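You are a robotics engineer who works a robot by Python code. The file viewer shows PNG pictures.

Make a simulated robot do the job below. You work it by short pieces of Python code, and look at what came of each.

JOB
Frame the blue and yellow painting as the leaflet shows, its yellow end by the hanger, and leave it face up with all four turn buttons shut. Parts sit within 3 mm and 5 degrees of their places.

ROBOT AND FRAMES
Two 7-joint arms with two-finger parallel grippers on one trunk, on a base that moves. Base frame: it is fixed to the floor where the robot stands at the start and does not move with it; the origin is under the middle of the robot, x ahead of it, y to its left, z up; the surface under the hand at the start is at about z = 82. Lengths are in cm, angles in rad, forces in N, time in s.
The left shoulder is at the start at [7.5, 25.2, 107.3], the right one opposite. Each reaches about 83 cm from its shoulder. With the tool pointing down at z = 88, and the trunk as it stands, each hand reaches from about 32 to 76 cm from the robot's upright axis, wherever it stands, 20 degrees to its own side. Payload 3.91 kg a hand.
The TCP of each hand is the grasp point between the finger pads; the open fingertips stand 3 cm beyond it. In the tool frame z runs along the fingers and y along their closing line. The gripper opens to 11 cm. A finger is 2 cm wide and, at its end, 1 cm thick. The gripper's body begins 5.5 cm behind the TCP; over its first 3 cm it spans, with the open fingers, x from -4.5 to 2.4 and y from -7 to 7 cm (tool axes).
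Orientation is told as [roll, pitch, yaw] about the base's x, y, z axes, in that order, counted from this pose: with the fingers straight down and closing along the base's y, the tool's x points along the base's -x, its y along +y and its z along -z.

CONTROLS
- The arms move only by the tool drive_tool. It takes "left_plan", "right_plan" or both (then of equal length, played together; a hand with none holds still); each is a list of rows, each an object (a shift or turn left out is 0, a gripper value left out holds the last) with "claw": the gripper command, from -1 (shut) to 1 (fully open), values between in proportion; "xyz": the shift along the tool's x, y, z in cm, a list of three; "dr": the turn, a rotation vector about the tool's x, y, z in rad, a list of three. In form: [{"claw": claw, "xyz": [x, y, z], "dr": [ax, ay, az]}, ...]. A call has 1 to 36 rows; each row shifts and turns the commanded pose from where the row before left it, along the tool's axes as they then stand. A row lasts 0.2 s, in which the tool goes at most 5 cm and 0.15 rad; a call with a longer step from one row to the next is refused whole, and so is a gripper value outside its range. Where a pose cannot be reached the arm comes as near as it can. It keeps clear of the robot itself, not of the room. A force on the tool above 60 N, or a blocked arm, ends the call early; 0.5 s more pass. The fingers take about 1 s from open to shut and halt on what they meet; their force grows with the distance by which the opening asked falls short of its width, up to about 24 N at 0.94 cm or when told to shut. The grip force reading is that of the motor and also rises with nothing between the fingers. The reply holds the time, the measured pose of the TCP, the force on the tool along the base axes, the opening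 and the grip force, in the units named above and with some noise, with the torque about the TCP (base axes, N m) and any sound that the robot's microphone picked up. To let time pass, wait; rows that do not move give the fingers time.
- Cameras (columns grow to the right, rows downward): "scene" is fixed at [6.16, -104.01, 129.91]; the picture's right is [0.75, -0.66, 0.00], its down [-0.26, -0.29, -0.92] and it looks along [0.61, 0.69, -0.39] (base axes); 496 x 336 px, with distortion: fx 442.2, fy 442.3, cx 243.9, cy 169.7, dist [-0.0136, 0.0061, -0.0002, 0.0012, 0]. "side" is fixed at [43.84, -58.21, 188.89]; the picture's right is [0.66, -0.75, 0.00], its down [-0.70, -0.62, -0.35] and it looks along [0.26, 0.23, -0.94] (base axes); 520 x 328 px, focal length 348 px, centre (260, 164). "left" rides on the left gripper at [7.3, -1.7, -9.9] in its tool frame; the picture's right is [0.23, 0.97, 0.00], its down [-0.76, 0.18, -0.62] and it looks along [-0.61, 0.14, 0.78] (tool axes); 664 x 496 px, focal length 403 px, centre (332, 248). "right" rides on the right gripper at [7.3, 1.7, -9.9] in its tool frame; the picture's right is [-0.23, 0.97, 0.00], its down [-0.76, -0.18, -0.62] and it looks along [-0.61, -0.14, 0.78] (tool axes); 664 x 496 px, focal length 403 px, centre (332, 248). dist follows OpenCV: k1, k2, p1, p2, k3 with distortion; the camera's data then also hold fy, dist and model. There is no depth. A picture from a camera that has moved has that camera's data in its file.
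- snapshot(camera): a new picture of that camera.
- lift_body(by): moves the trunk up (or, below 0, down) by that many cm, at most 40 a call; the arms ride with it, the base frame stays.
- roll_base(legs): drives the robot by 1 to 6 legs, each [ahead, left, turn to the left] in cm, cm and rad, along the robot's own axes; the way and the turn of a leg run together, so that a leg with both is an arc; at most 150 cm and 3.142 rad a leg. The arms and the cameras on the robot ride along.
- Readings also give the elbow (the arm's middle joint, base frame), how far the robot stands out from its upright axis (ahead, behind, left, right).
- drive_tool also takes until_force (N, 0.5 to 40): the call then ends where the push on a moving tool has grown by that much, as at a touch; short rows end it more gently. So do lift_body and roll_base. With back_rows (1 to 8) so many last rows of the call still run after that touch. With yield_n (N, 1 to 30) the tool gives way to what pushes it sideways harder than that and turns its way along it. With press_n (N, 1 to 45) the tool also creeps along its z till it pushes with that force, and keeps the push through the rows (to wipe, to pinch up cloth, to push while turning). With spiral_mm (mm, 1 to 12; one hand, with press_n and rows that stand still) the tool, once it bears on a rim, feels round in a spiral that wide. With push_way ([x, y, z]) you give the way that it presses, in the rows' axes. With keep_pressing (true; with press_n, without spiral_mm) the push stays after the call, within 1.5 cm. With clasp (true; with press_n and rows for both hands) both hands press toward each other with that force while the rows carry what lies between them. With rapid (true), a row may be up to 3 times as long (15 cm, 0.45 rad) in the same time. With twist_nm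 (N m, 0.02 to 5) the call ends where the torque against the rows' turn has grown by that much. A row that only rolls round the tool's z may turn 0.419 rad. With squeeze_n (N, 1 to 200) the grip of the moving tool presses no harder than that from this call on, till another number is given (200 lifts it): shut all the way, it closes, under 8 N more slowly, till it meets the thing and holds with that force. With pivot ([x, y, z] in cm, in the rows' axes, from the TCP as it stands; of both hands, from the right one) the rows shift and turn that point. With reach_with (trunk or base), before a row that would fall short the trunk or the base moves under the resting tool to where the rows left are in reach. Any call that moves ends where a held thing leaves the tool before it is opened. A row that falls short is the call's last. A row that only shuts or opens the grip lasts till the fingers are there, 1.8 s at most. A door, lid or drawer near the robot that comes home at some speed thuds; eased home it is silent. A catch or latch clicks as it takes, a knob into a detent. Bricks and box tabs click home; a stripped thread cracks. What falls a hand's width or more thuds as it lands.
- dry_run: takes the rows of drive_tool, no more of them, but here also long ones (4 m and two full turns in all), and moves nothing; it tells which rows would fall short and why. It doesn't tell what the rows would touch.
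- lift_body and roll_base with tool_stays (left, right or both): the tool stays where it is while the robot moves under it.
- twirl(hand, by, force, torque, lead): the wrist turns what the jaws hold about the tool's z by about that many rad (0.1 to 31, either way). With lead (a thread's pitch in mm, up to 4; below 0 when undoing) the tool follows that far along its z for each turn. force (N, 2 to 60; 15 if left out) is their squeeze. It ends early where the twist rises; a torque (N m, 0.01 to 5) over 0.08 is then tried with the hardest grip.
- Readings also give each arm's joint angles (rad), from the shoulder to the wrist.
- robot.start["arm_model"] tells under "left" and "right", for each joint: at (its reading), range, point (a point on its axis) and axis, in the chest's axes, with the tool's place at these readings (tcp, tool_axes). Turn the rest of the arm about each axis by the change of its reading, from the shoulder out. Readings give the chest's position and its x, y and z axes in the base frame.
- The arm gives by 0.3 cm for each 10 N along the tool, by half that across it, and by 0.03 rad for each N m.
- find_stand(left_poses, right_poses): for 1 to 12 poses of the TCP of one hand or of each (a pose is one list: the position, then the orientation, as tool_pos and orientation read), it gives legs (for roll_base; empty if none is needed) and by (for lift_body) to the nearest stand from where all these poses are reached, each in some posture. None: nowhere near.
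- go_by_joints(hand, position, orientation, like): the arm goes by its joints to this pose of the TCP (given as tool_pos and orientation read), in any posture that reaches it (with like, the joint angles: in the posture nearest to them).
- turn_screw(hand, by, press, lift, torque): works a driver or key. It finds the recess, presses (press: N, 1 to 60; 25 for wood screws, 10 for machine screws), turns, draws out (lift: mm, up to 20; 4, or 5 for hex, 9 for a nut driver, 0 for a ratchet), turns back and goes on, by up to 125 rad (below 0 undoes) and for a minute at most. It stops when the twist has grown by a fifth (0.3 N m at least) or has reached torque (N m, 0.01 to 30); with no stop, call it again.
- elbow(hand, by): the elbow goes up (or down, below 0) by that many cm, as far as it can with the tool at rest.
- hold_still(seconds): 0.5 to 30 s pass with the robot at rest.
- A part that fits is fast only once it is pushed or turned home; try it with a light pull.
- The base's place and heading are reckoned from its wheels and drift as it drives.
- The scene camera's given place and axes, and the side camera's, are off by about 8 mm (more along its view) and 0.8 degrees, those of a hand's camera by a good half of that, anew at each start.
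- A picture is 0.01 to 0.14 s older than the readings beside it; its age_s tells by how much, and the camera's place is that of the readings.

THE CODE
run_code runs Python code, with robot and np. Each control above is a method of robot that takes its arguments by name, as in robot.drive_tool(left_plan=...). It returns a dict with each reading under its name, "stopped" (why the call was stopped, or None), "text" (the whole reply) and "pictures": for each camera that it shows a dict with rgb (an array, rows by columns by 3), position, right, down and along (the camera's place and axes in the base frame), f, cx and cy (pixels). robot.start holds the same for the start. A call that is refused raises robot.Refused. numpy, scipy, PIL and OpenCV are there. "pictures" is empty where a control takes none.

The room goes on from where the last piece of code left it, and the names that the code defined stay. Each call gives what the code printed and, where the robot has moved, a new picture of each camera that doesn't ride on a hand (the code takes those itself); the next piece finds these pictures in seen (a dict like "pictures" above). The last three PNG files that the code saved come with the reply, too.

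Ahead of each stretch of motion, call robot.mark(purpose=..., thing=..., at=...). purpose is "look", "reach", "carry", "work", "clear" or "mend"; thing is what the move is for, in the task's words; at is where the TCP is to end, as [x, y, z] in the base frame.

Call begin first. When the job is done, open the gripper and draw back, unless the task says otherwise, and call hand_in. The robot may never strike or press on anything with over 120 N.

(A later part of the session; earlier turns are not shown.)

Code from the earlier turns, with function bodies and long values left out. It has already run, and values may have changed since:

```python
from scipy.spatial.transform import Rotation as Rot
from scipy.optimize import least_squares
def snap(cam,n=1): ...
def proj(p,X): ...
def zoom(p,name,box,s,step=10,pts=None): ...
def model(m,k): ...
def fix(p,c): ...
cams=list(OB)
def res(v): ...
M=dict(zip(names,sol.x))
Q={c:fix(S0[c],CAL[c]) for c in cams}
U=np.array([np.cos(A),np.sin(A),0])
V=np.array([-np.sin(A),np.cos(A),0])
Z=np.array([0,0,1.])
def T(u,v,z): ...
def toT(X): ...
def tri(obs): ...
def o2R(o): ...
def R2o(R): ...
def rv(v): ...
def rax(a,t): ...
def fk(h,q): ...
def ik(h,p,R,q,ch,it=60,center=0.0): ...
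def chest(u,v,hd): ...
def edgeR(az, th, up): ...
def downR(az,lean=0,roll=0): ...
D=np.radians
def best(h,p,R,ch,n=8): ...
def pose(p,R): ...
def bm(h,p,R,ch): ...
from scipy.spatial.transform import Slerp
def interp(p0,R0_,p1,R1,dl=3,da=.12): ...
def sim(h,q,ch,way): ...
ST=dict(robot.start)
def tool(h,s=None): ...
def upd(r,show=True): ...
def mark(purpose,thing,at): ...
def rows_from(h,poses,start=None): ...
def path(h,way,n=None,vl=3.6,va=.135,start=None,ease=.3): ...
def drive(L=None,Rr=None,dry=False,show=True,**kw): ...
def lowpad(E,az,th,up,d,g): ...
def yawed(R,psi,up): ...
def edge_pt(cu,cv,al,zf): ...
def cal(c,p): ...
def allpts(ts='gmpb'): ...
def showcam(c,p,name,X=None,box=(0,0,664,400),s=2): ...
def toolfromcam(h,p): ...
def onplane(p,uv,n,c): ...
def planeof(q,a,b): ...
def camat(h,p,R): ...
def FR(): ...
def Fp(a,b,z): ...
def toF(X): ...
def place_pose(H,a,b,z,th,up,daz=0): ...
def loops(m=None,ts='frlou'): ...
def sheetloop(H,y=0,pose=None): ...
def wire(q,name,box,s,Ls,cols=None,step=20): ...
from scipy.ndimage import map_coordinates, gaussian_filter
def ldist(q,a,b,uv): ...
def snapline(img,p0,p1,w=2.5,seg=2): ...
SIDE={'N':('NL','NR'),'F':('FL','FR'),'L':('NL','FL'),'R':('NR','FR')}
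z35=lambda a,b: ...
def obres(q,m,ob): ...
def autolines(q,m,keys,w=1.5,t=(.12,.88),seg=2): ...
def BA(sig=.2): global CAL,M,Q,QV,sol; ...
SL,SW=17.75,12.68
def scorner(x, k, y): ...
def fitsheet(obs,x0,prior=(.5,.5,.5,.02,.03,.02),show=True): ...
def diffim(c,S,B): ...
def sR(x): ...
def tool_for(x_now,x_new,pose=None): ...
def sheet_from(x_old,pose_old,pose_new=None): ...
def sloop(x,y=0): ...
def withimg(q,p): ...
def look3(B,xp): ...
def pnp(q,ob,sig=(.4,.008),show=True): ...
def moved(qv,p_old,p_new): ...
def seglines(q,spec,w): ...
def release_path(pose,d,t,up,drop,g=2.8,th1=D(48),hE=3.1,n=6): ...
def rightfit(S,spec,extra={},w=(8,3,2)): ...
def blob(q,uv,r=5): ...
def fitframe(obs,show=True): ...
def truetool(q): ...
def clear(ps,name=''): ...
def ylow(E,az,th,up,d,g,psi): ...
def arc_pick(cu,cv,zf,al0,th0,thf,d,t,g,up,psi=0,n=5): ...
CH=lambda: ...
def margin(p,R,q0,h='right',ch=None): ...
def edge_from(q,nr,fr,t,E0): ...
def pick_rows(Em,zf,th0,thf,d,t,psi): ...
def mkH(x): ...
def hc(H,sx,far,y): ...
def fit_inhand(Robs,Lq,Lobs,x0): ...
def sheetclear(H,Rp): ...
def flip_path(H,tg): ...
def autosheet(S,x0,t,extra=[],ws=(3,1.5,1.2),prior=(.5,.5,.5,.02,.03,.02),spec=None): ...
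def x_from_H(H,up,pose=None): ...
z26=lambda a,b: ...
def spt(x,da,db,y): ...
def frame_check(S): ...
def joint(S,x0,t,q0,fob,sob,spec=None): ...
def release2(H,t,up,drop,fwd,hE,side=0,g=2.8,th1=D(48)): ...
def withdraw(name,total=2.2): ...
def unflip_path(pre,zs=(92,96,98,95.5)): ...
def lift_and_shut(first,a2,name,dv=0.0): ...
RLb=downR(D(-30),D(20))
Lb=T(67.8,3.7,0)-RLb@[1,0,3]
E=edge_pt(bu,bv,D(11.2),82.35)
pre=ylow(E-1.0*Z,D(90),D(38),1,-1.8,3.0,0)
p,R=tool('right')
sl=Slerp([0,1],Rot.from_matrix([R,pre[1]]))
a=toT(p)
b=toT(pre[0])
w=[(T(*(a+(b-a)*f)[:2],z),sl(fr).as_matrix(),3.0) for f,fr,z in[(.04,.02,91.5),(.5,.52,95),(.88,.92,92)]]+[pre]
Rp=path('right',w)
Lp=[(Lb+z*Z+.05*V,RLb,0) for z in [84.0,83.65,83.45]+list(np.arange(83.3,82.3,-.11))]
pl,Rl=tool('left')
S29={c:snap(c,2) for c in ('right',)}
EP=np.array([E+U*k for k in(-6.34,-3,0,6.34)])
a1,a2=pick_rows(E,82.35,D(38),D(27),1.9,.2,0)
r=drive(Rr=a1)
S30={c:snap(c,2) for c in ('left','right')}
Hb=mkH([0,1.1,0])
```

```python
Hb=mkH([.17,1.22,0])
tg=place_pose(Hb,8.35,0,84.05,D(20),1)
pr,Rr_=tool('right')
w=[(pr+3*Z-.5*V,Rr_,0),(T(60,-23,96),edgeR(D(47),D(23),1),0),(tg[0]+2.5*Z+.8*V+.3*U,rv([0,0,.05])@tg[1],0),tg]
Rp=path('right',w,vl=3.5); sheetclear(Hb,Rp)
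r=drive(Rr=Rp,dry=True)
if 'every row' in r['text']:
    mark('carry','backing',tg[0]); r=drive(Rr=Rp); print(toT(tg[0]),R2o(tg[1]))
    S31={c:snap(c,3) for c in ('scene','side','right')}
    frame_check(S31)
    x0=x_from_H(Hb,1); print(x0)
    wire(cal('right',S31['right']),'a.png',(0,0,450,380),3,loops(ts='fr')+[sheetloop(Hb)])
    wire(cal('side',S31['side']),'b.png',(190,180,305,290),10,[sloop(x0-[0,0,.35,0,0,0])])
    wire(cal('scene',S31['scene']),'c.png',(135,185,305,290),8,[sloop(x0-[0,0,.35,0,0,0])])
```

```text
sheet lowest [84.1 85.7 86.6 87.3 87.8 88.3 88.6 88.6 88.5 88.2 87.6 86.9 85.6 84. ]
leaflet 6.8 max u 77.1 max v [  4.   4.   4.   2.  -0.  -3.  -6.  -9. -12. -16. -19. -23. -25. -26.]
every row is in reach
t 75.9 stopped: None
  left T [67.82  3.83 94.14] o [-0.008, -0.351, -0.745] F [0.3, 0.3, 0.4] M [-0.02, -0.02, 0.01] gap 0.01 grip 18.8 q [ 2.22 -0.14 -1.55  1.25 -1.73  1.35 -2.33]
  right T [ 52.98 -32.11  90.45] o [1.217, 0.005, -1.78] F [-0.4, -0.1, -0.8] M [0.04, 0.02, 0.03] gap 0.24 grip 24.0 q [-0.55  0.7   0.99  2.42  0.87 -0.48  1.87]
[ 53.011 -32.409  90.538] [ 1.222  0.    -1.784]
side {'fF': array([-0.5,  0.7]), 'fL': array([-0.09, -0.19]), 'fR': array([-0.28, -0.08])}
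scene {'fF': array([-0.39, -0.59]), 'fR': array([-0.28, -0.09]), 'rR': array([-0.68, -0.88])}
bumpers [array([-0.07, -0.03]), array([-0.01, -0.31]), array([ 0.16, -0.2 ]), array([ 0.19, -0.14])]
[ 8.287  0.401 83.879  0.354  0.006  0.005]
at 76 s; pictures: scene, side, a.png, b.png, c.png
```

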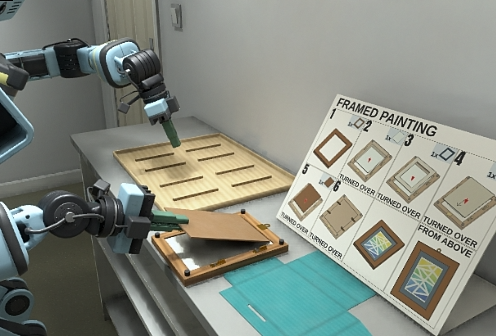

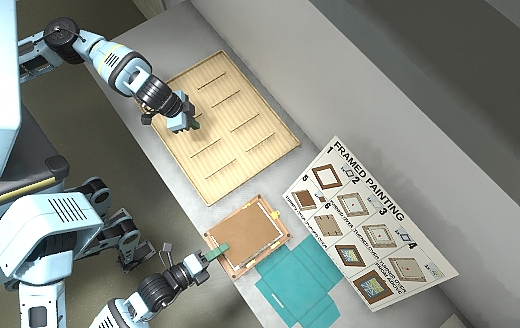

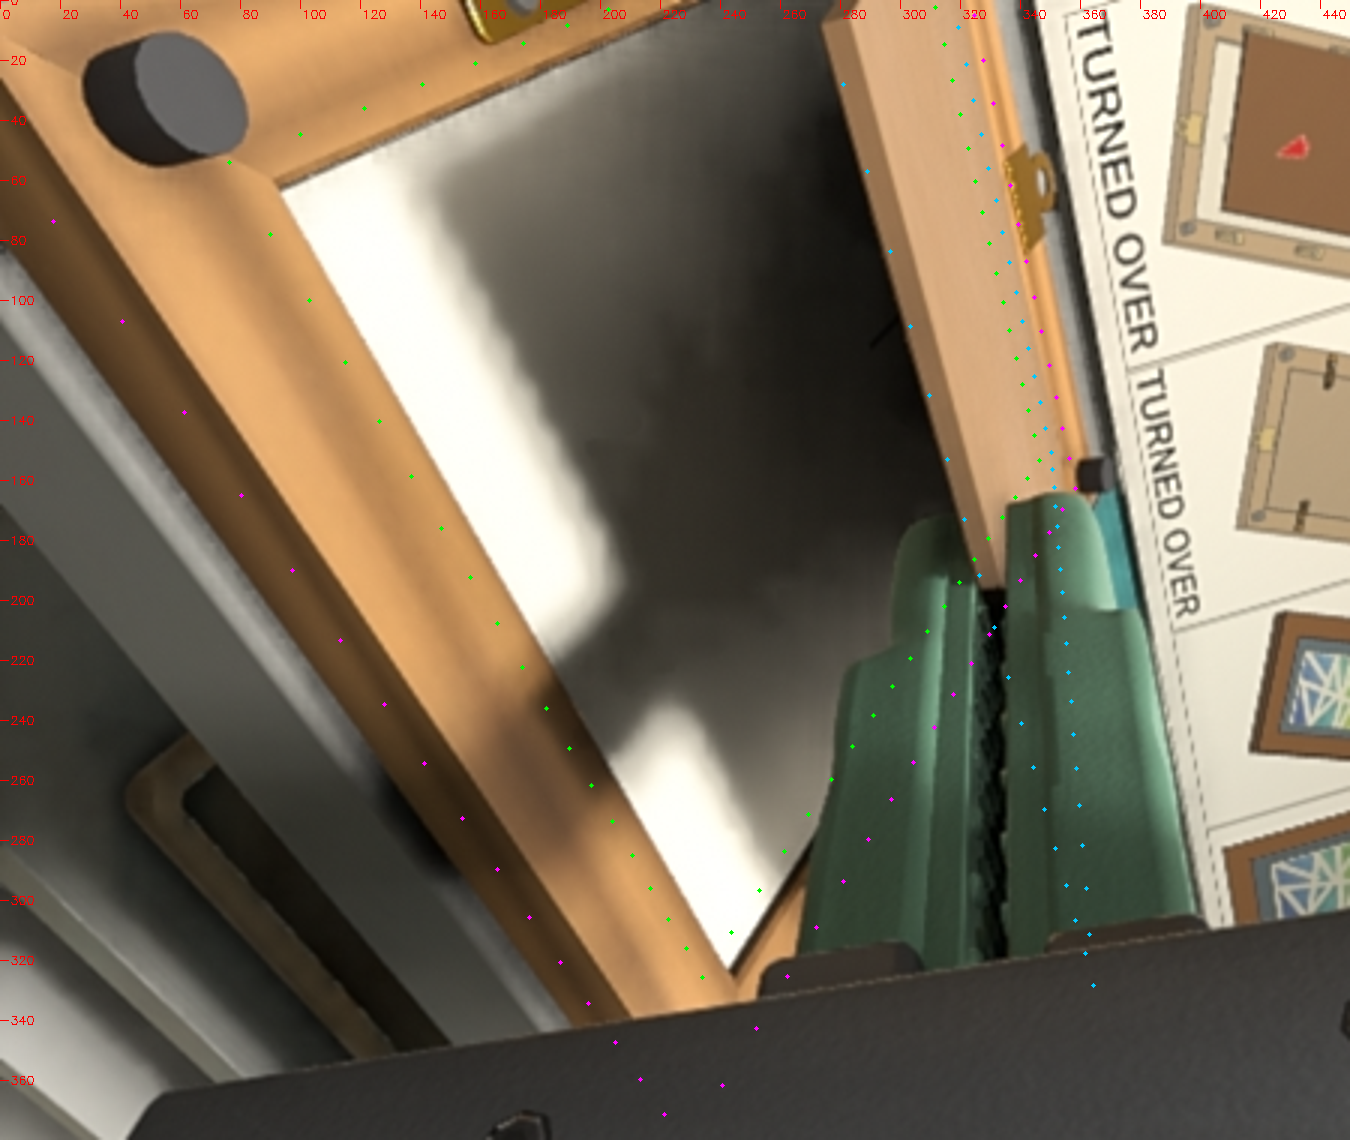

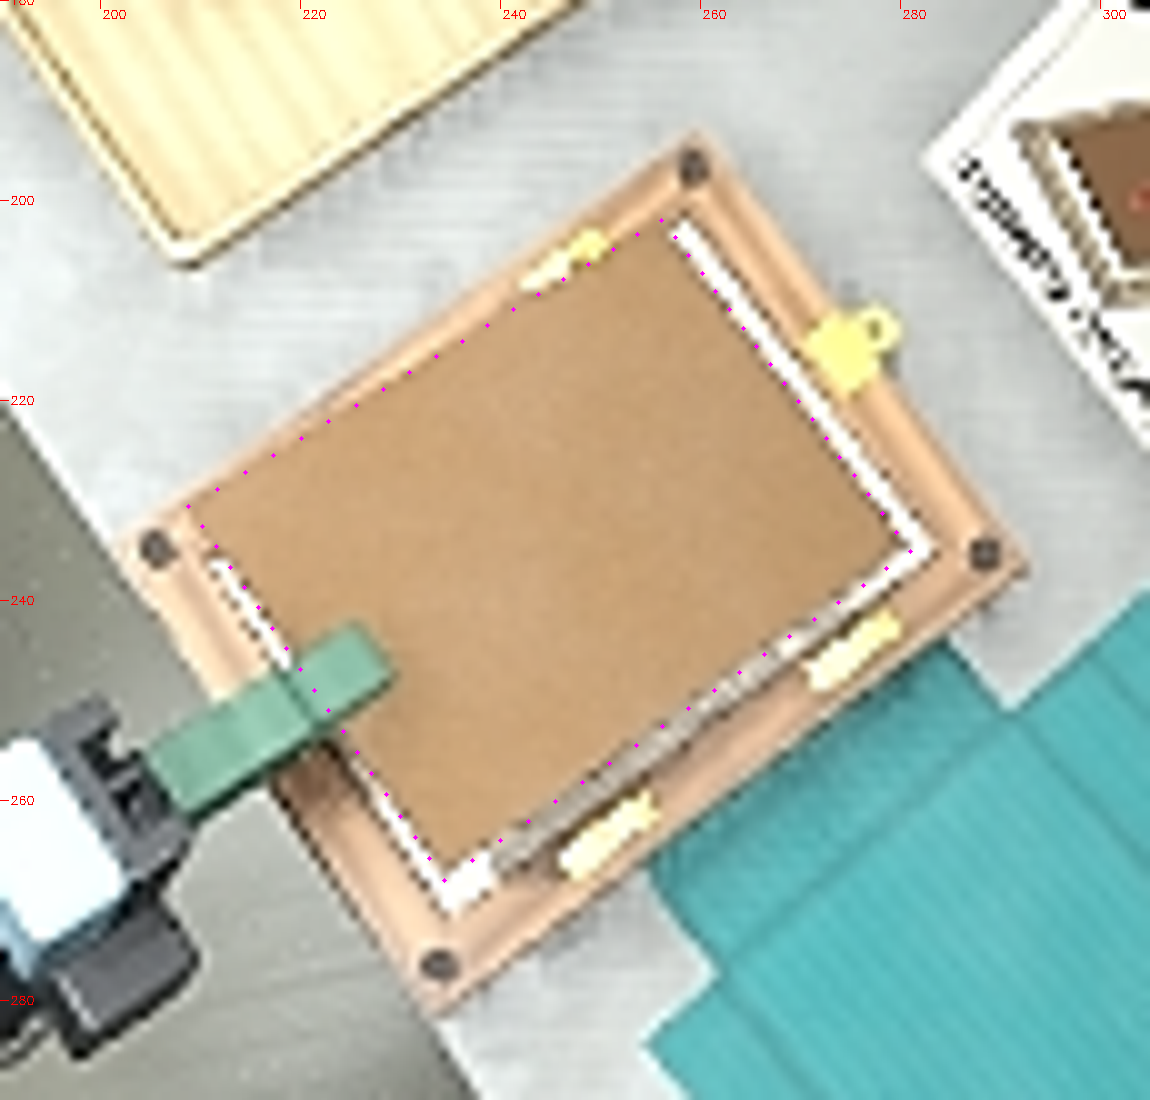

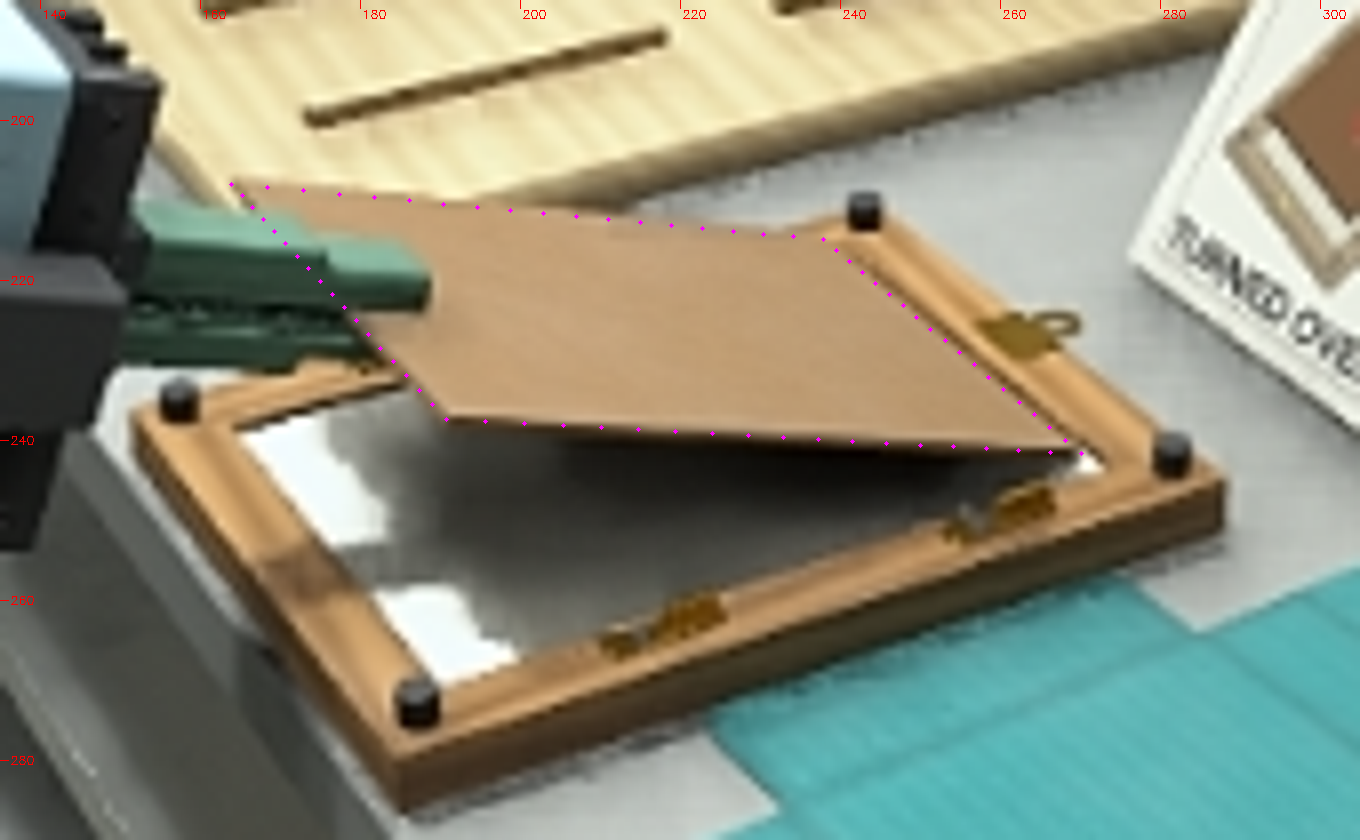

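```python
def joint2(S,x0,t,q0,fob,sob,ws=(1.5,1.0)):
    spec={'side':[('F',.1,.9,1,1),('L',.1,.55,1,0),('R',.1,.9,-1,1),('N',.12,.35,1,1),('N',.7,.95,1,1)],'scene':[('L',.05,.3,1,0),('L',.68,.88,1,0),('R',.05,.8,1,0),('N',.82,.97,-1,0)]}
    x=np.r_[x0,-.27,np.zeros(7)]
    for w in ws:
        obs=[]
        for ci,c in enumerate(('side','scene')):
            q=withimg(Q[c],S[c]); cen=proj(q,sloop(x).mean(0))
            for k,t0,t1,sy,white in spec[c]:
                y=sy*t/2; a,b=[scorner(x,kk,y) for kk in SIDE[k]]
                obs.append((q,k,y,snapline(q['rgb'],proj(q,a+(b-a)*t0),proj(q,a+(b-a)*t1),w,2 if t1-t0>.5 else 1),white,-np.sign(ldist(q,a,b,cen)[0])))
        def res(x):
            out=list((x[:6]-x0)/np.array([.5,.5,.5,.02,.03,.02]))+[(x[6]+.27)/.15,x[7]]+list(x[8:11]/.3)+list(x[11:14]/.007)
            for q,k,y,uv,wh,sg in obs: out+=list((sg*ldist(q,*[scorner(x,c,y) for c in SIDE[k]],uv)-x[6]*wh)/.3)
            q=fix(q0,x[8:14]); out+=list(obres(q,M,fob)/1.2)
            for pt_,uv,sg in sob: out+=list((proj(q,spt(x,*pt_))-uv)/sg) if not isinstance(pt_[0],str) else list(ldist(q,*[scorner(x,c,pt_[1]) for c in SIDE[pt_[0]]],uv)/sg)
            return np.array(out)
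        s=least_squares(res,x,loss='soft_l1',f_scale=1.5); x=s.x
    print('joint',x[:7],'sd',np.sqrt(np.diag(np.linalg.inv(s.jac.T@s.jac)))[:6],'\n res',s.fun[8:].round(1)); return x[:6],fix(q0,x[8:14])
im=S31['right']['rgb']
fob={'rN':snapline(im,(97,70),(176,208)),'fN':snapline(im,(3,30),(208,335)),'rL':snapline(im,(97,62),(135,45.5),2,1),'rNL':(92.7,63),'rNR':(244.3,325.3),'kNL':(63.5,33),'kFR':(369,157.5)}
SOB=[((-SL,SW/2,-.15),(274,9),1.5),((-SL,SW/2,.15),(283,6.5),1.5),(('N',-.15),[(318,171)],1.5),(('F',.15),[(322.7,2),(354.5,155)],1.2)]
xs,qj=joint2(S31,x0-[0,0,.35,0,0,0],.3,cal('right',S31['right']),fob,SOB); print(toF(sloop(xs,-.15)))
```

```text
joint [ 8.223  0.075 83.589  0.355 -0.013  0.01   0.158] sd [0.061 0.154 0.078 0.005 0.009 0.006] 
 res [-0.6 -0.3 -0.9 -0.2 -1.7  0.6 -0.8  0.9  2.3 -0.4  2.5  0.4  2.7 -1.   0.3  1.3 -0.1 -3.5  0.5  0.5 -0.5 -0.3  2.1  0.1 -0.3  0.   0.5  0.8  1.4 -0.4  0.5
 -0.8  0.3  0.7 -0.1 -0.2 -0.2  0.2]
[[-8.361  6.639 89.684]
 [ 8.279  6.416 83.509]
 [ 8.064 -6.262 83.388]
 [-8.576 -6.039 89.564]]
at 76 s; pictures: none, as the robot has not moved
```

```python
def snap_pol(img,p0,p1,cen,pol,w=1.5,seg=2):
    p0=np.array(p0,float); p1=np.array(p1,float); d=p1-p0; Ln=np.linalg.norm(d); n=np.array([-d[1],d[0]])/Ln
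    if n@(p0-cen)<0: n=-n
    g0=img.astype(float).mean(2); out=[]
    for k in range(seg):
        t=np.linspace(k/seg,(k+1)/seg,max(5,int(2*Ln/seg))); o=np.arange(-w-1,w+1.01,.05); P_=p0+t[:,None,None]*d+o[None,:,None]*n
        g=pol*gaussian_filter(map_coordinates(g0,[P_[...,1]-.5,P_[...,0]-.5],order=1).mean(0),6,order=1,mode='nearest'); g[:20]=-1e9; g[-20:]=-1e9
        out.append(p0+t.mean()*d+o[g.argmax()]*n)
    return np.array(out)
SP5={'side':[('F',.1,.9,1,1,1),('L',.1,.55,1,0,1),('R',.1,.9,-1,1,1),('N',.12,.35,1,1,1),('N',.7,.95,1,1,1)],'scene':[('L',.05,.3,1,0,1),('L',.68,.88,1,0,1),('R',.05,.8,1,0,-1)]}
def joint2(S,x0,t,q0,fob,sob,ws=(1.5,1.0),spec=SP5):
    x=np.r_[x0,-.27,np.zeros(7)]
    for w in ws:
        obs=[]
        for ci,c in enumerate(('side','scene')):
            q=withimg(Q[c],S[c]); cen=proj(q,sloop(x).mean(0))
            for k,t0,t1,sy,white,pol in spec[c]:
                y=sy*t/2; a,b=[scorner(x,kk,y) for kk in SIDE[k]]
                obs.append((q,k,y,snap_pol(q['rgb'],proj(q,a+(b-a)*t0),proj(q,a+(b-a)*t1),cen,pol,w,2 if t1-t0>.5 else 1),white,-np.sign(ldist(q,a,b,cen)[0])))
        def res(x):
            out=list((x[:6]-x0)/np.array([.5,.5,.5,.02,.02,.02]))+[(x[6]+.2)/.2,x[7]]+list(x[8:11]/.3)+list(x[11:14]/.007)
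            for q,k,y,uv,wh,sg in obs: out+=list((sg*ldist(q,*[scorner(x,c,y) for c in SIDE[k]],uv)-x[6]*wh)/.3)
            q=fix(q0,x[8:14]); out+=list(obres(q,M,fob)/1.2)
            for pt_,uv,sg in sob: out+=list((proj(q,spt(x,*pt_))-uv)/sg) if not isinstance(pt_[0],str) else list(ldist(q,*[scorner(x,c,pt_[1]) for c in SIDE[pt_[0]]],uv)/sg)
            return np.array(out)
        s=least_squares(res,x,loss='soft_l1',f_scale=1.5); x=s.x
    print('joint',x[:7],'sd',np.sqrt(np.diag(np.linalg.inv(s.jac.T@s.jac)))[:6],'\n res',s.fun[8:].round(1)); return x[:6],fix(q0,x[8:14])
xs,qj=joint2(S31,x0-[0,0,.35,0,0,0],.3,cal('right',S31['right']),fob,SOB); print(toF(sloop(xs,-.15)))
```

```text
joint [ 8.263  0.41  83.524  0.355  0.006  0.019  0.033] sd [0.049 0.109 0.067 0.005 0.007 0.005] 
 res [-0.8 -0.5 -0.7 -0.4 -1.5  0.5 -0.3  0.5  0.8  1.5 -0.5  0.8 -0.1 -0.9 -0.4  0.5  0.   0.8  0.7 -0.7 -0.4  2.4  0.2 -0.5  0.4  1.   0.8  1.1 -0.2  0.4 -1.1
  0.4  0.5  0.1 -0.4 -0.4 -0.2]
[[-8.431  6.648 89.665]
 [ 8.213  6.752 83.497]
 [ 8.208 -5.926 83.269]
 [-8.436 -6.03  89.437]]
at 76 s; pictures: none, as the robot has not moved
```

```python
xs[5]=.015; xs[4]=.005; th=xs[3]
w=[tool_for(xs,np.array(x)) for x in([8.38,.3,83.42,th,.003,.022],[8.48,.14,83.34,th,0,.024],[8.56,.02,83.33,th,0,.024],[8.62,0,83.22,th,0,.012],[8.7,.02,83.12,th,0,0])]
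pose31=tool('right')
mark('carry','backing',w[-1][0])
r=drive(Rr=w,until_force=5)
xp=sheet_from(xs,pose31); print(xp,'M table',toT(ST['right_moment']))
S32={c:snap(c,3) for c in ('scene','side','right')}
frame_check(S32)
wire(moved(qj,S31['right'],S32['right']),'a.png',(0,0,450,380),3,loops(ts='fr'))
zoom(S32['side'],'b.png',(190,180,305,290),10)
zoom(S32['scene'],'c.png',(135,185,305,290),8)
```

```text
t 77.4 stopped: None
  left T [67.81  3.84 94.14] o [-0.008, -0.351, -0.745] F [0.3, 0.5, 0.8] M [0.02, 0.0, 0.01] gap 0.01 grip 19.4 q [ 2.22 -0.14 -1.55  1.25 -1.73  1.35 -2.33]
  right T [ 53.56 -32.84  90.2 ] o [1.221, -0.013, -1.786] F [-1.1, -0.3, 0.3] M [-0.05, -0.08, 0.01] gap 0.24 grip 23.6 q [-0.54  0.71  0.98  2.4   0.86 -0.47  1.86]
[ 8.87  -0.555 83.342  0.351 -0.008 -0.004] M table [-0.032 -0.089  0.01 ]
side {'fF': array([-0.5,  0.8]), 'fL': array([-0.19, -0.09]), 'fR': array([-0.28, -0.08])}
scene {'fF': array([-0.39, -0.59]), 'fR': array([-0.28,  0.02]), 'rR': array([ 0.62, -0.98])}
bumpers [array([-0.04, -0.06]), array([ 0.1 , -0.16]), array([ 0.19, -0.18]), array([0.16, 0.01])]
at 77 s; pictures: scene, side, a.png, b.png, c.png
```

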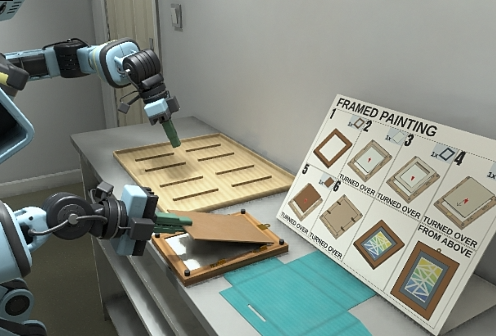

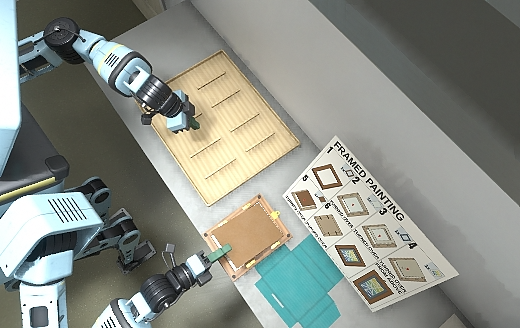

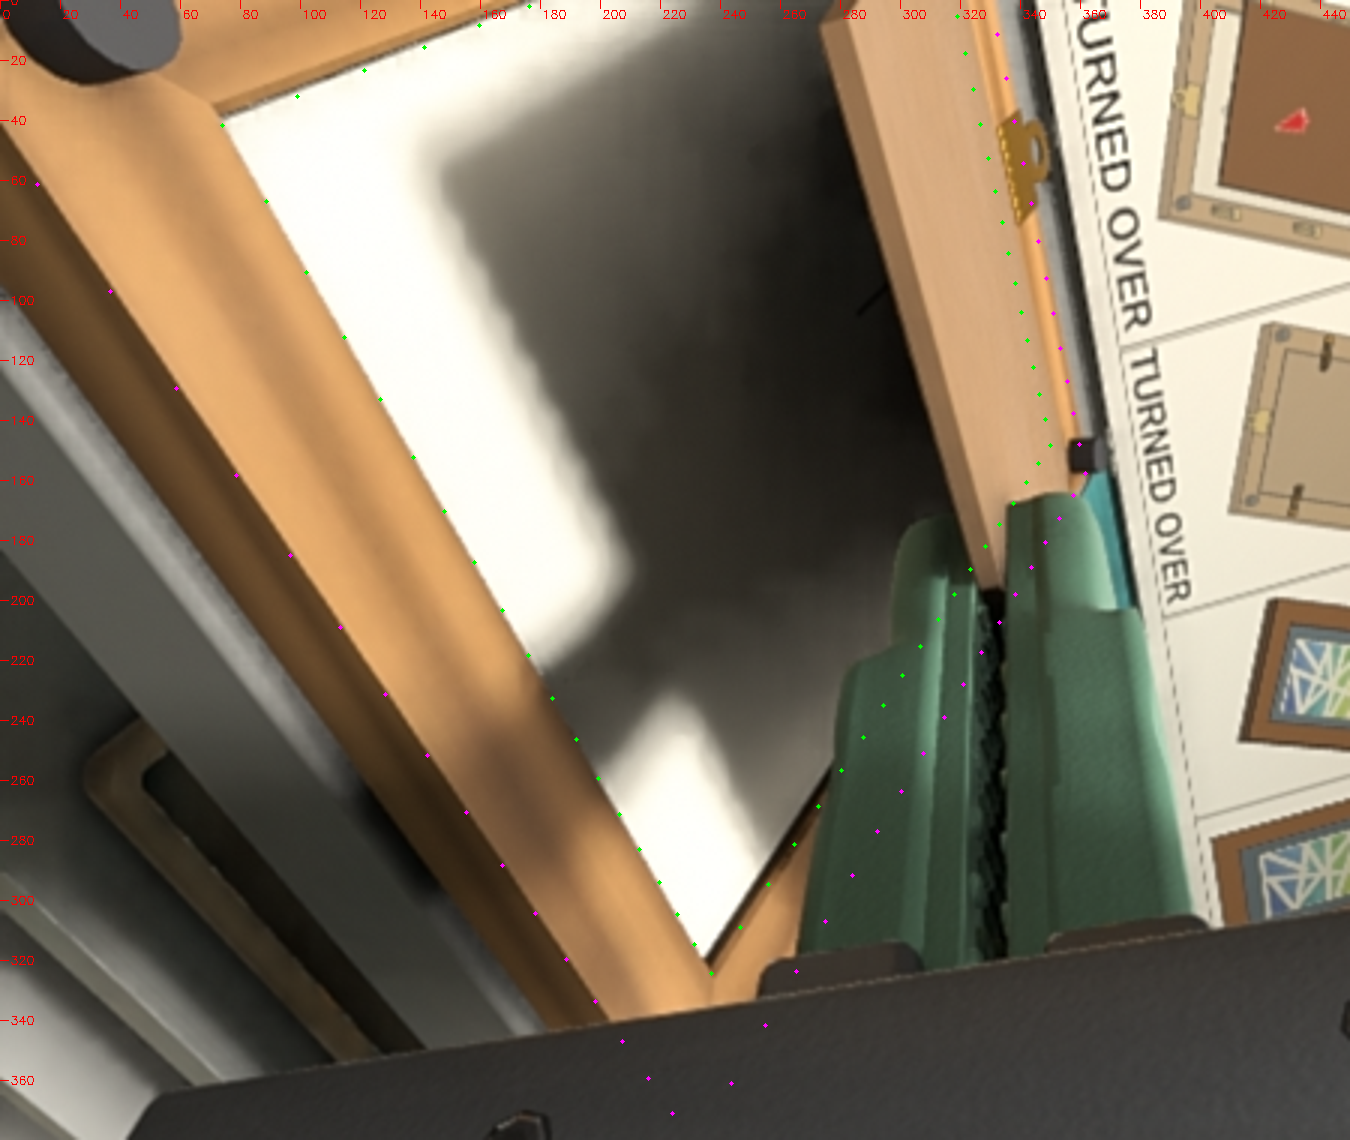

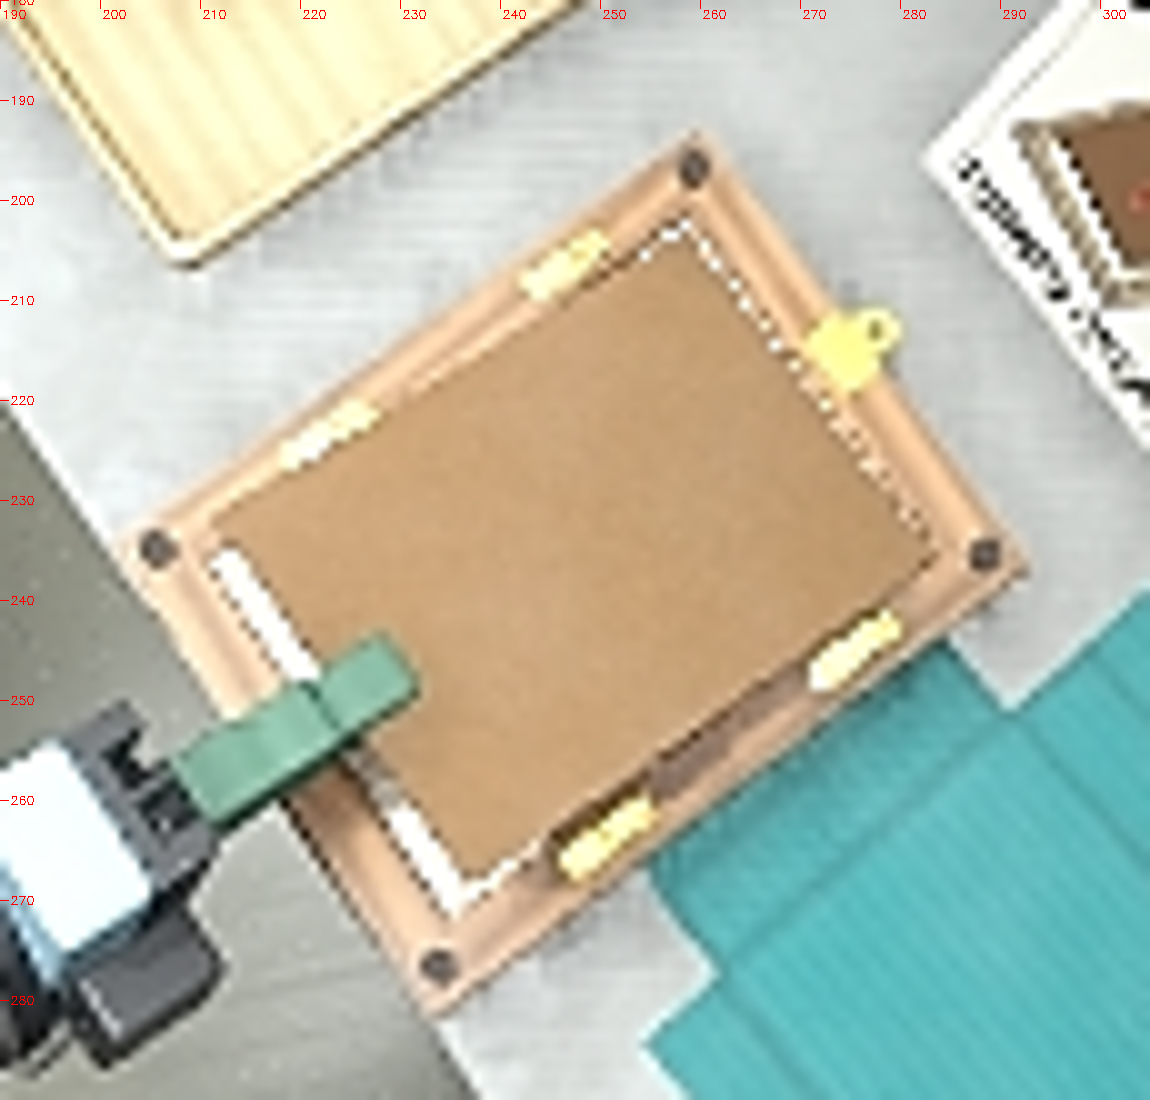

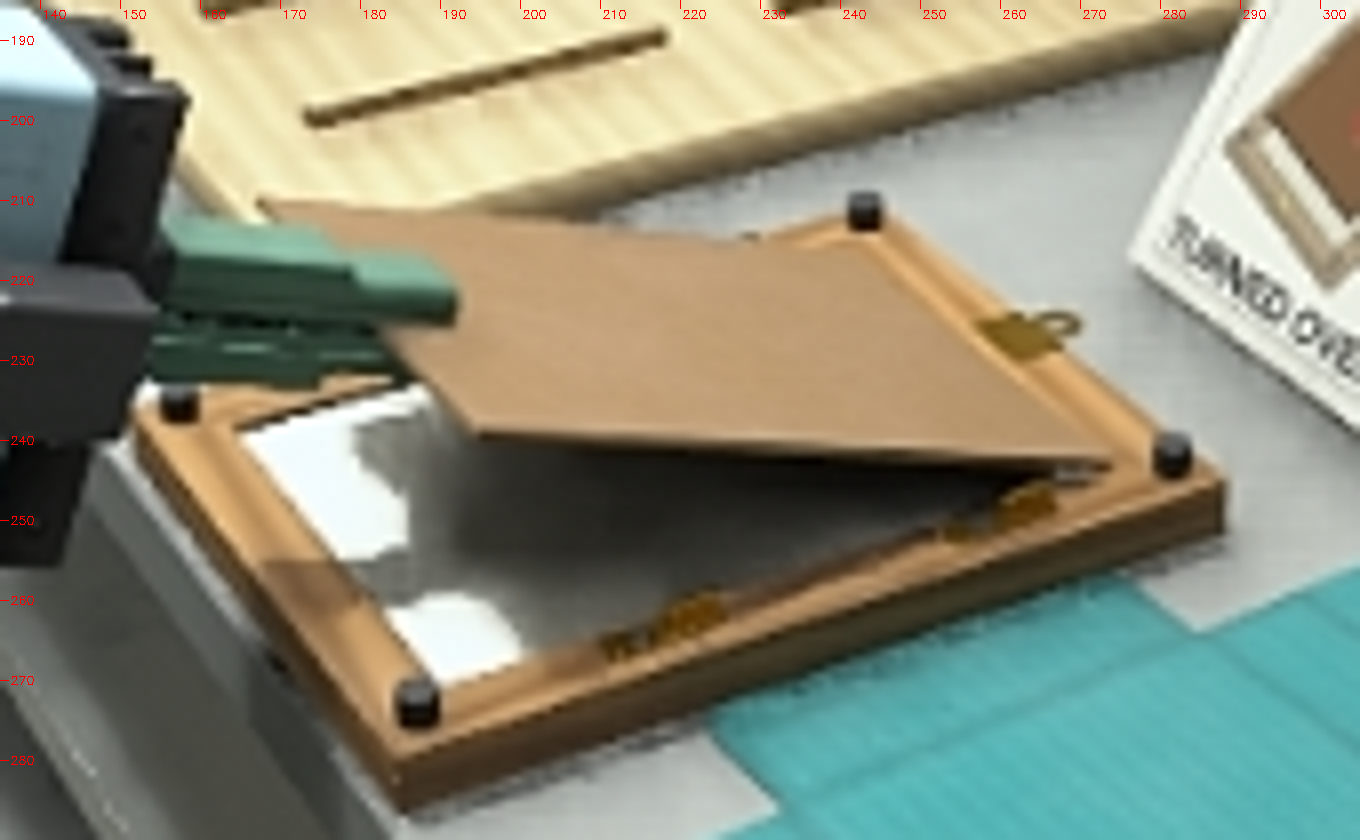

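```python
im=S32['right']['rgb']
fob={'rN':snapline(im,(77,46),(177,220),3),'fN':snapline(im,(3,46),(201,335),3),'rL':snapline(im,(78,37),(165,5),2,2),'rNL':(72.5,39),'rNR':(236.3,323),'kFR':(366.5,151),'rR':snapline(im,(241,316),(271,270),2.5,1)}
SP6={'side':[('L',.05,.15,1,0,1),('L',.42,.62,1,0,1),('R',.03,.15,-1,1,1),('N',.12,.35,1,1,1),('N',.75,.95,1,1,1)],'scene':[('L',.05,.3,1,0,1),('L',.62,.8,1,0,1),('R',.05,.8,1,0,-1),('F',.15,.85,1,0,1)]}
SOB2=SOB[:3]+[(('F',.15),[(324,2),(355,148)],1.2)]
xs2,qj2=joint2(S32,np.array([8.75,-.25,83.35,.352,0,0]),.3,cal('right',S32['right']),fob,SOB2,spec=SP6); print(toF(sloop(xs2,-.15)))
```

```text
joint [ 8.677 -0.463 83.469  0.348 -0.01  -0.002 -0.141] sd [0.065 0.126 0.065 0.004 0.008 0.006] 
 res [-0.7 -0.5 -0.8 -0.8 -1.5 -0.1  0.3  0.7 -0.5  1.1 -0.  -1.8 -1.3  0.7  0.1  1.  -0.3  0.7  0.6 -0.4 -0.5  0.6  0.7  1.2  0.7 -0.3 -0.2 -0.7  0.4 -2.5 -1.2
  0.3  0.3 -0.  -0.7 -0.1 -0.9]
[[-8.     6.042 89.369]
 [ 8.684  5.877 83.314]
 [ 8.569 -6.803 83.342]
 [-8.116 -6.638 89.397]]
at 77 s; pictures: none, as the robot has not moved
```

```python
th=xs2[3]; xs2[4]=-.007
w=[tool_for(xs2,np.array(x)) for x in([8.64,-.36,83.52,th,-.006,-.014],[8.62,-.17,83.44,th,-.003,-.022],[8.62,0.0,83.42,th,0,-.022],[8.63,.06,83.40,th,0,-.022],[8.66,.06,83.32,th,0,-.011],[8.68,.05,83.25,th,0,-.002])]
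pose32=tool('right')
mark('mend','backing',w[-1][0])
r=drive(Rr=w,until_force=5)
xp=sheet_from(xs2,pose32); print(xp,'M table',toT(ST['right_moment']))
S33={c:snap(c,3) for c in ('scene','side','right')}
frame_check(S33)
wire(moved(qj2,S32['right'],S33['right']),'a.png',(0,0,450,380),3,loops(ts='fr'))
zoom(S33['side'],'b.png',(190,180,305,290),10)
zoom(S33['scene'],'c.png',(135,185,305,290),8)
```

```text
t 78.9 stopped: None
  left T [67.81  3.83 94.14] o [-0.008, -0.351, -0.745] F [-0.2, -0.2, 0.6] M [0.01, 0.0, -0.02] gap 0.01 grip 18.6 q [ 2.22 -0.14 -1.55  1.25 -1.73  1.35 -2.33]
  right T [ 53.45 -32.54  89.97] o [1.217, -0.009, -1.773] F [-0.4, 0.8, -0.6] M [-0.03, -0.01, -0.02] gap 0.22 grip 24.1 q [-0.53  0.71  0.97  2.4   0.86 -0.47  1.85]
[ 8.54   0.096 83.169  0.352  0.007  0.002] M table [-0.027 -0.016 -0.02 ]
side {'fF': array([-0.4,  0.6]), 'fL': array([-0.49, -0.59]), 'fR': array([-0.48, -0.58])}
scene {'fF': array([-0.59, -0.89]), 'fR': array([-0.58, -0.59]), 'rR': array([-0.08, -0.98])}
bumpers [array([-0.26, -0.01]), array([-0.43, -0.67]), array([ 0.14, -1.05]), array([ 0.36, -0.3 ])]
at 79 s; pictures: scene, side, a.png, b.png, c.png
```

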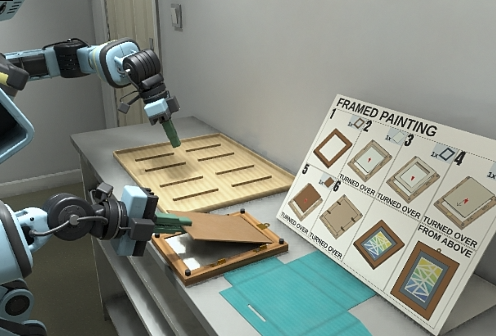

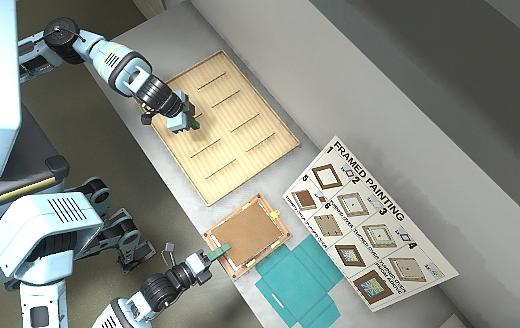

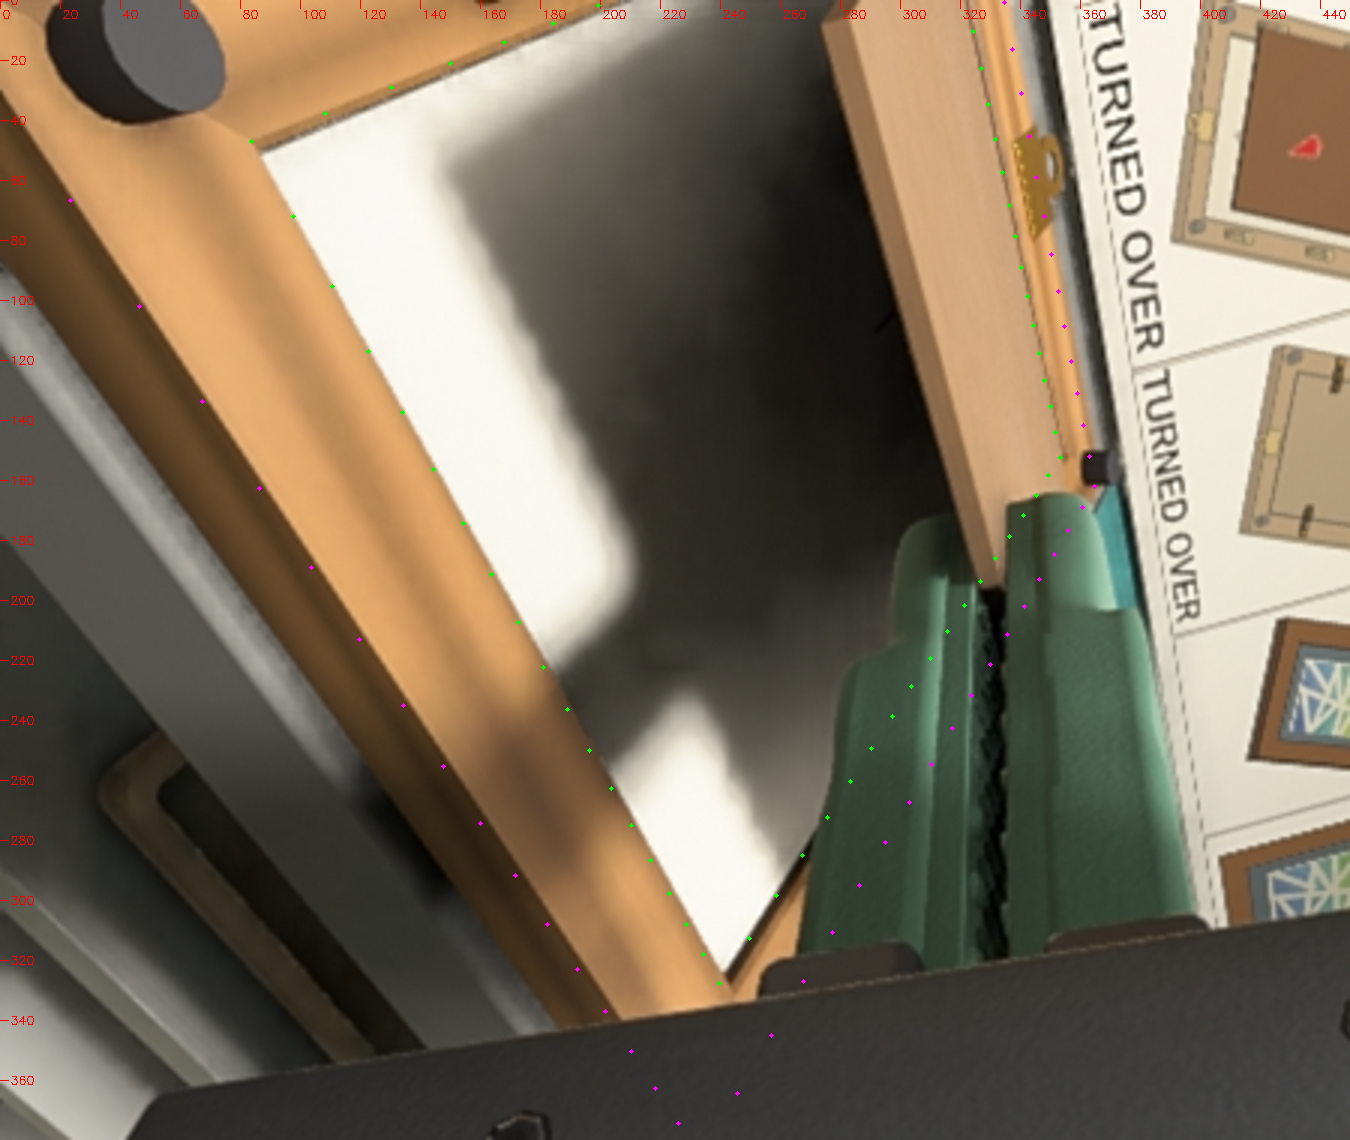

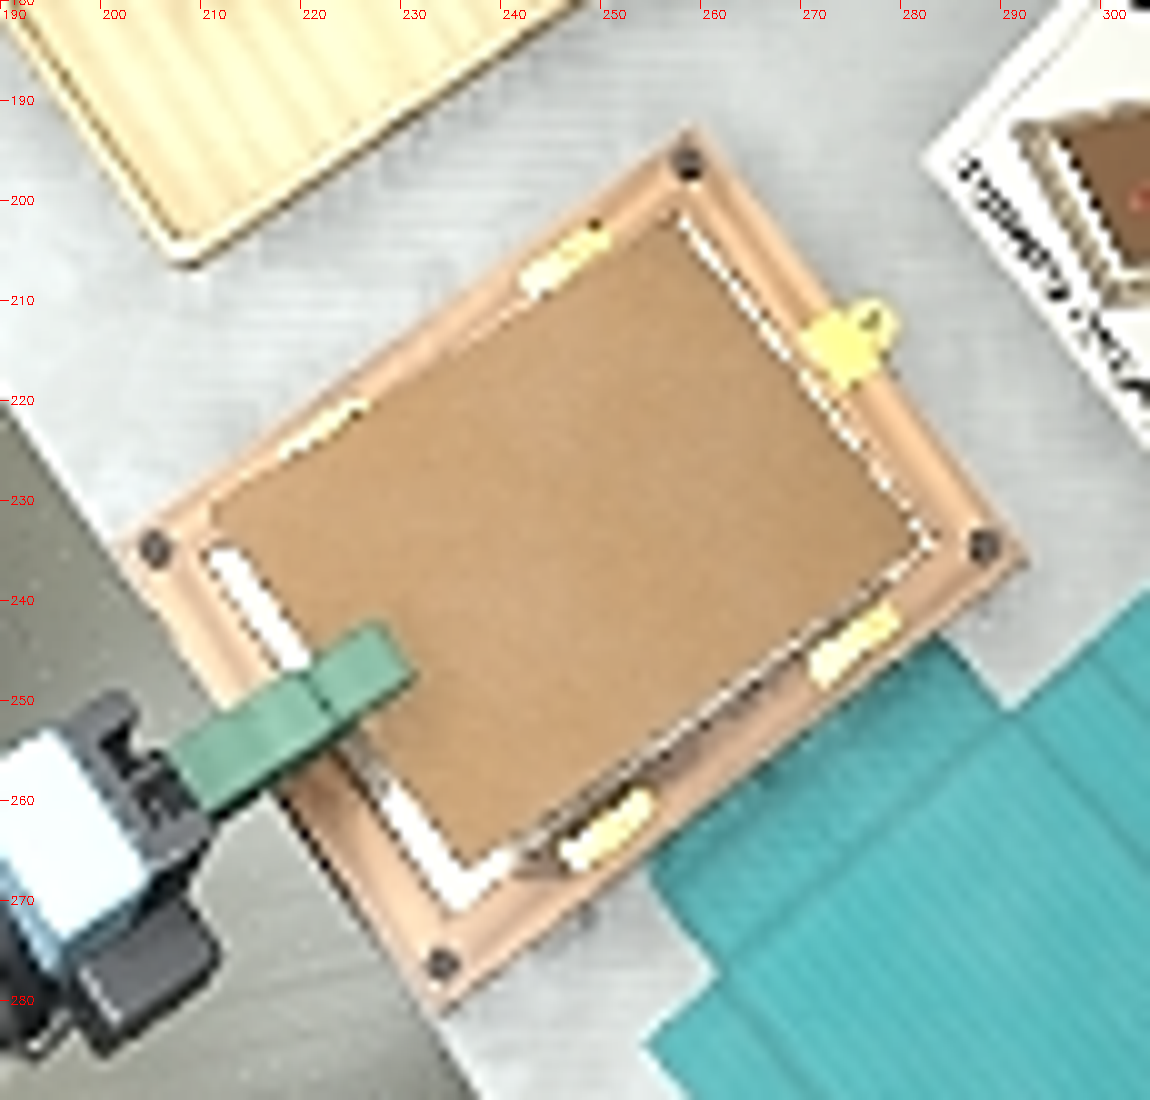

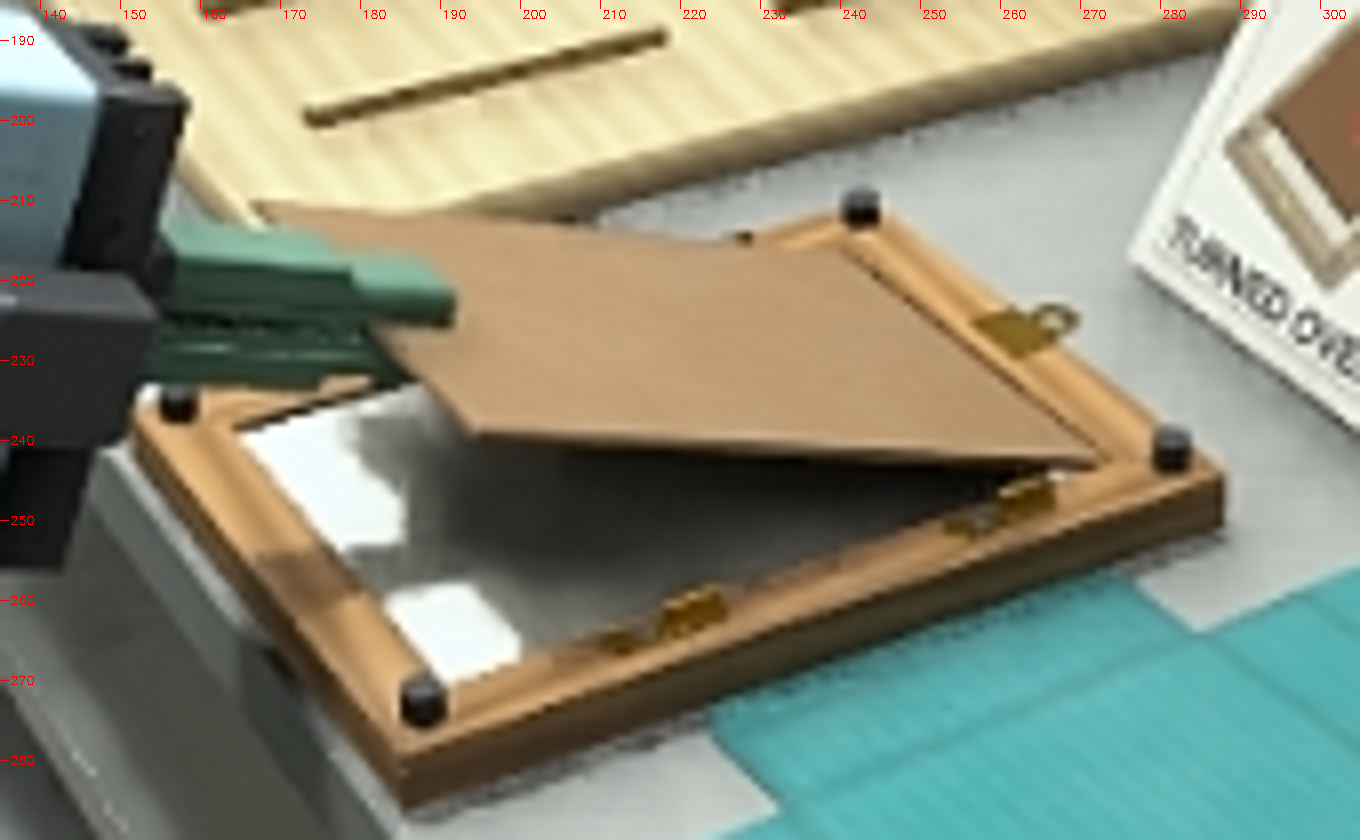

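```python
def refit_frame(S,n=2,keys=('NL','FL','FR','NR')):
    sd_=withimg(Q['side'],S['side']); sc=withimg(Q['scene'],S['scene'])
    for i in range(n):
        ob={'k'+k:blob(sd_,proj(sd_,model(M,'k'+k)-.4*Z),2)+proj(sd_,model(M,'k'+k))-proj(sd_,model(M,'k'+k)-.4*Z) for k in keys}
        ob.update(autolines(sd_,M,['fL','fR'],1.0)); fitframe([(sd_,ob,.35),(sc,autolines(sc,M,['fF','fR'],1.0),.4)],show=i==n-1)
Mold=dict(M); o_=Fp(*xp[:3]); ya=M['fa']+xp[4]; refit_frame(S33); xp2=np.r_[toF(o_),xp[3],ya-M['fa'],xp[5]]; print(xp2)
im=S33['right']['rgb']
fob={'rN':snapline(im,(92,58),(180,215),3),'fN':snapline(im,(3,34),(205,335),3),'rL':snapline(im,(92,48.5),(150,25),2,1),'rNL':(86.7,51),'rNR':(242.5,328),'kFR':(371.5,155.5),'rR':snapline(im,(247,321),(267,289),2.5,1),'rF':[(326,2)],'rFR':(356,153.5)}
SP7={'side':[('F',.1,.9,1,1,1),('L',.05,.15,1,0,1),('L',.42,.62,1,0,1),('R',.03,.75,-1,1,1),('N',.12,.35,1,1,1),('N',.75,.95,1,1,1)],'scene':[('L',.05,.3,1,0,1),('L',.62,.8,1,0,1),('R',.05,.8,1,0,-1),('F',.15,.85,1,0,-1)]}
xs3,qj3=joint2(S33,xp2+[0,.2,0,0,0,0],.3,cal('right',S33['right']),fob,SOB,spec=SP7); print(toF(sloop(xs3,-.15)))
```

```text
frame [ 62.628 -32.033] 0.0143 rms 0.63
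[ 8.396 -0.143 83.169  0.352 -0.002  0.002]
joint [ 8.559 -0.029 83.005  0.362 -0.004  0.     0.015] sd [0.045 0.102 0.051 0.004 0.007 0.006] 
 res [-0.6 -1.1 -0.7 -0.3 -2.2 -0.8 -0.3  0.4 -0.9  0.3  1.4 -1.   1.2  0.1 -2.9 -0.7  1.1 -0.2 -0.1  0.4  1.2  0.6 -0.2 -0.8  1.2  0.6 -0.4 -0.   0.2 -0.   0.5
 -3.8 -0.9 -0.1 -1.3 -1.3  0.7  0.4  0.4 -1.  -0.1 -0.4]
[[-8.065  6.381 89.157]
 [ 8.532  6.311 82.866]
 [ 8.478 -6.369 82.864]
 [-8.119 -6.299 89.154]]
at 79 s; pictures: none, as the robot has not moved
```

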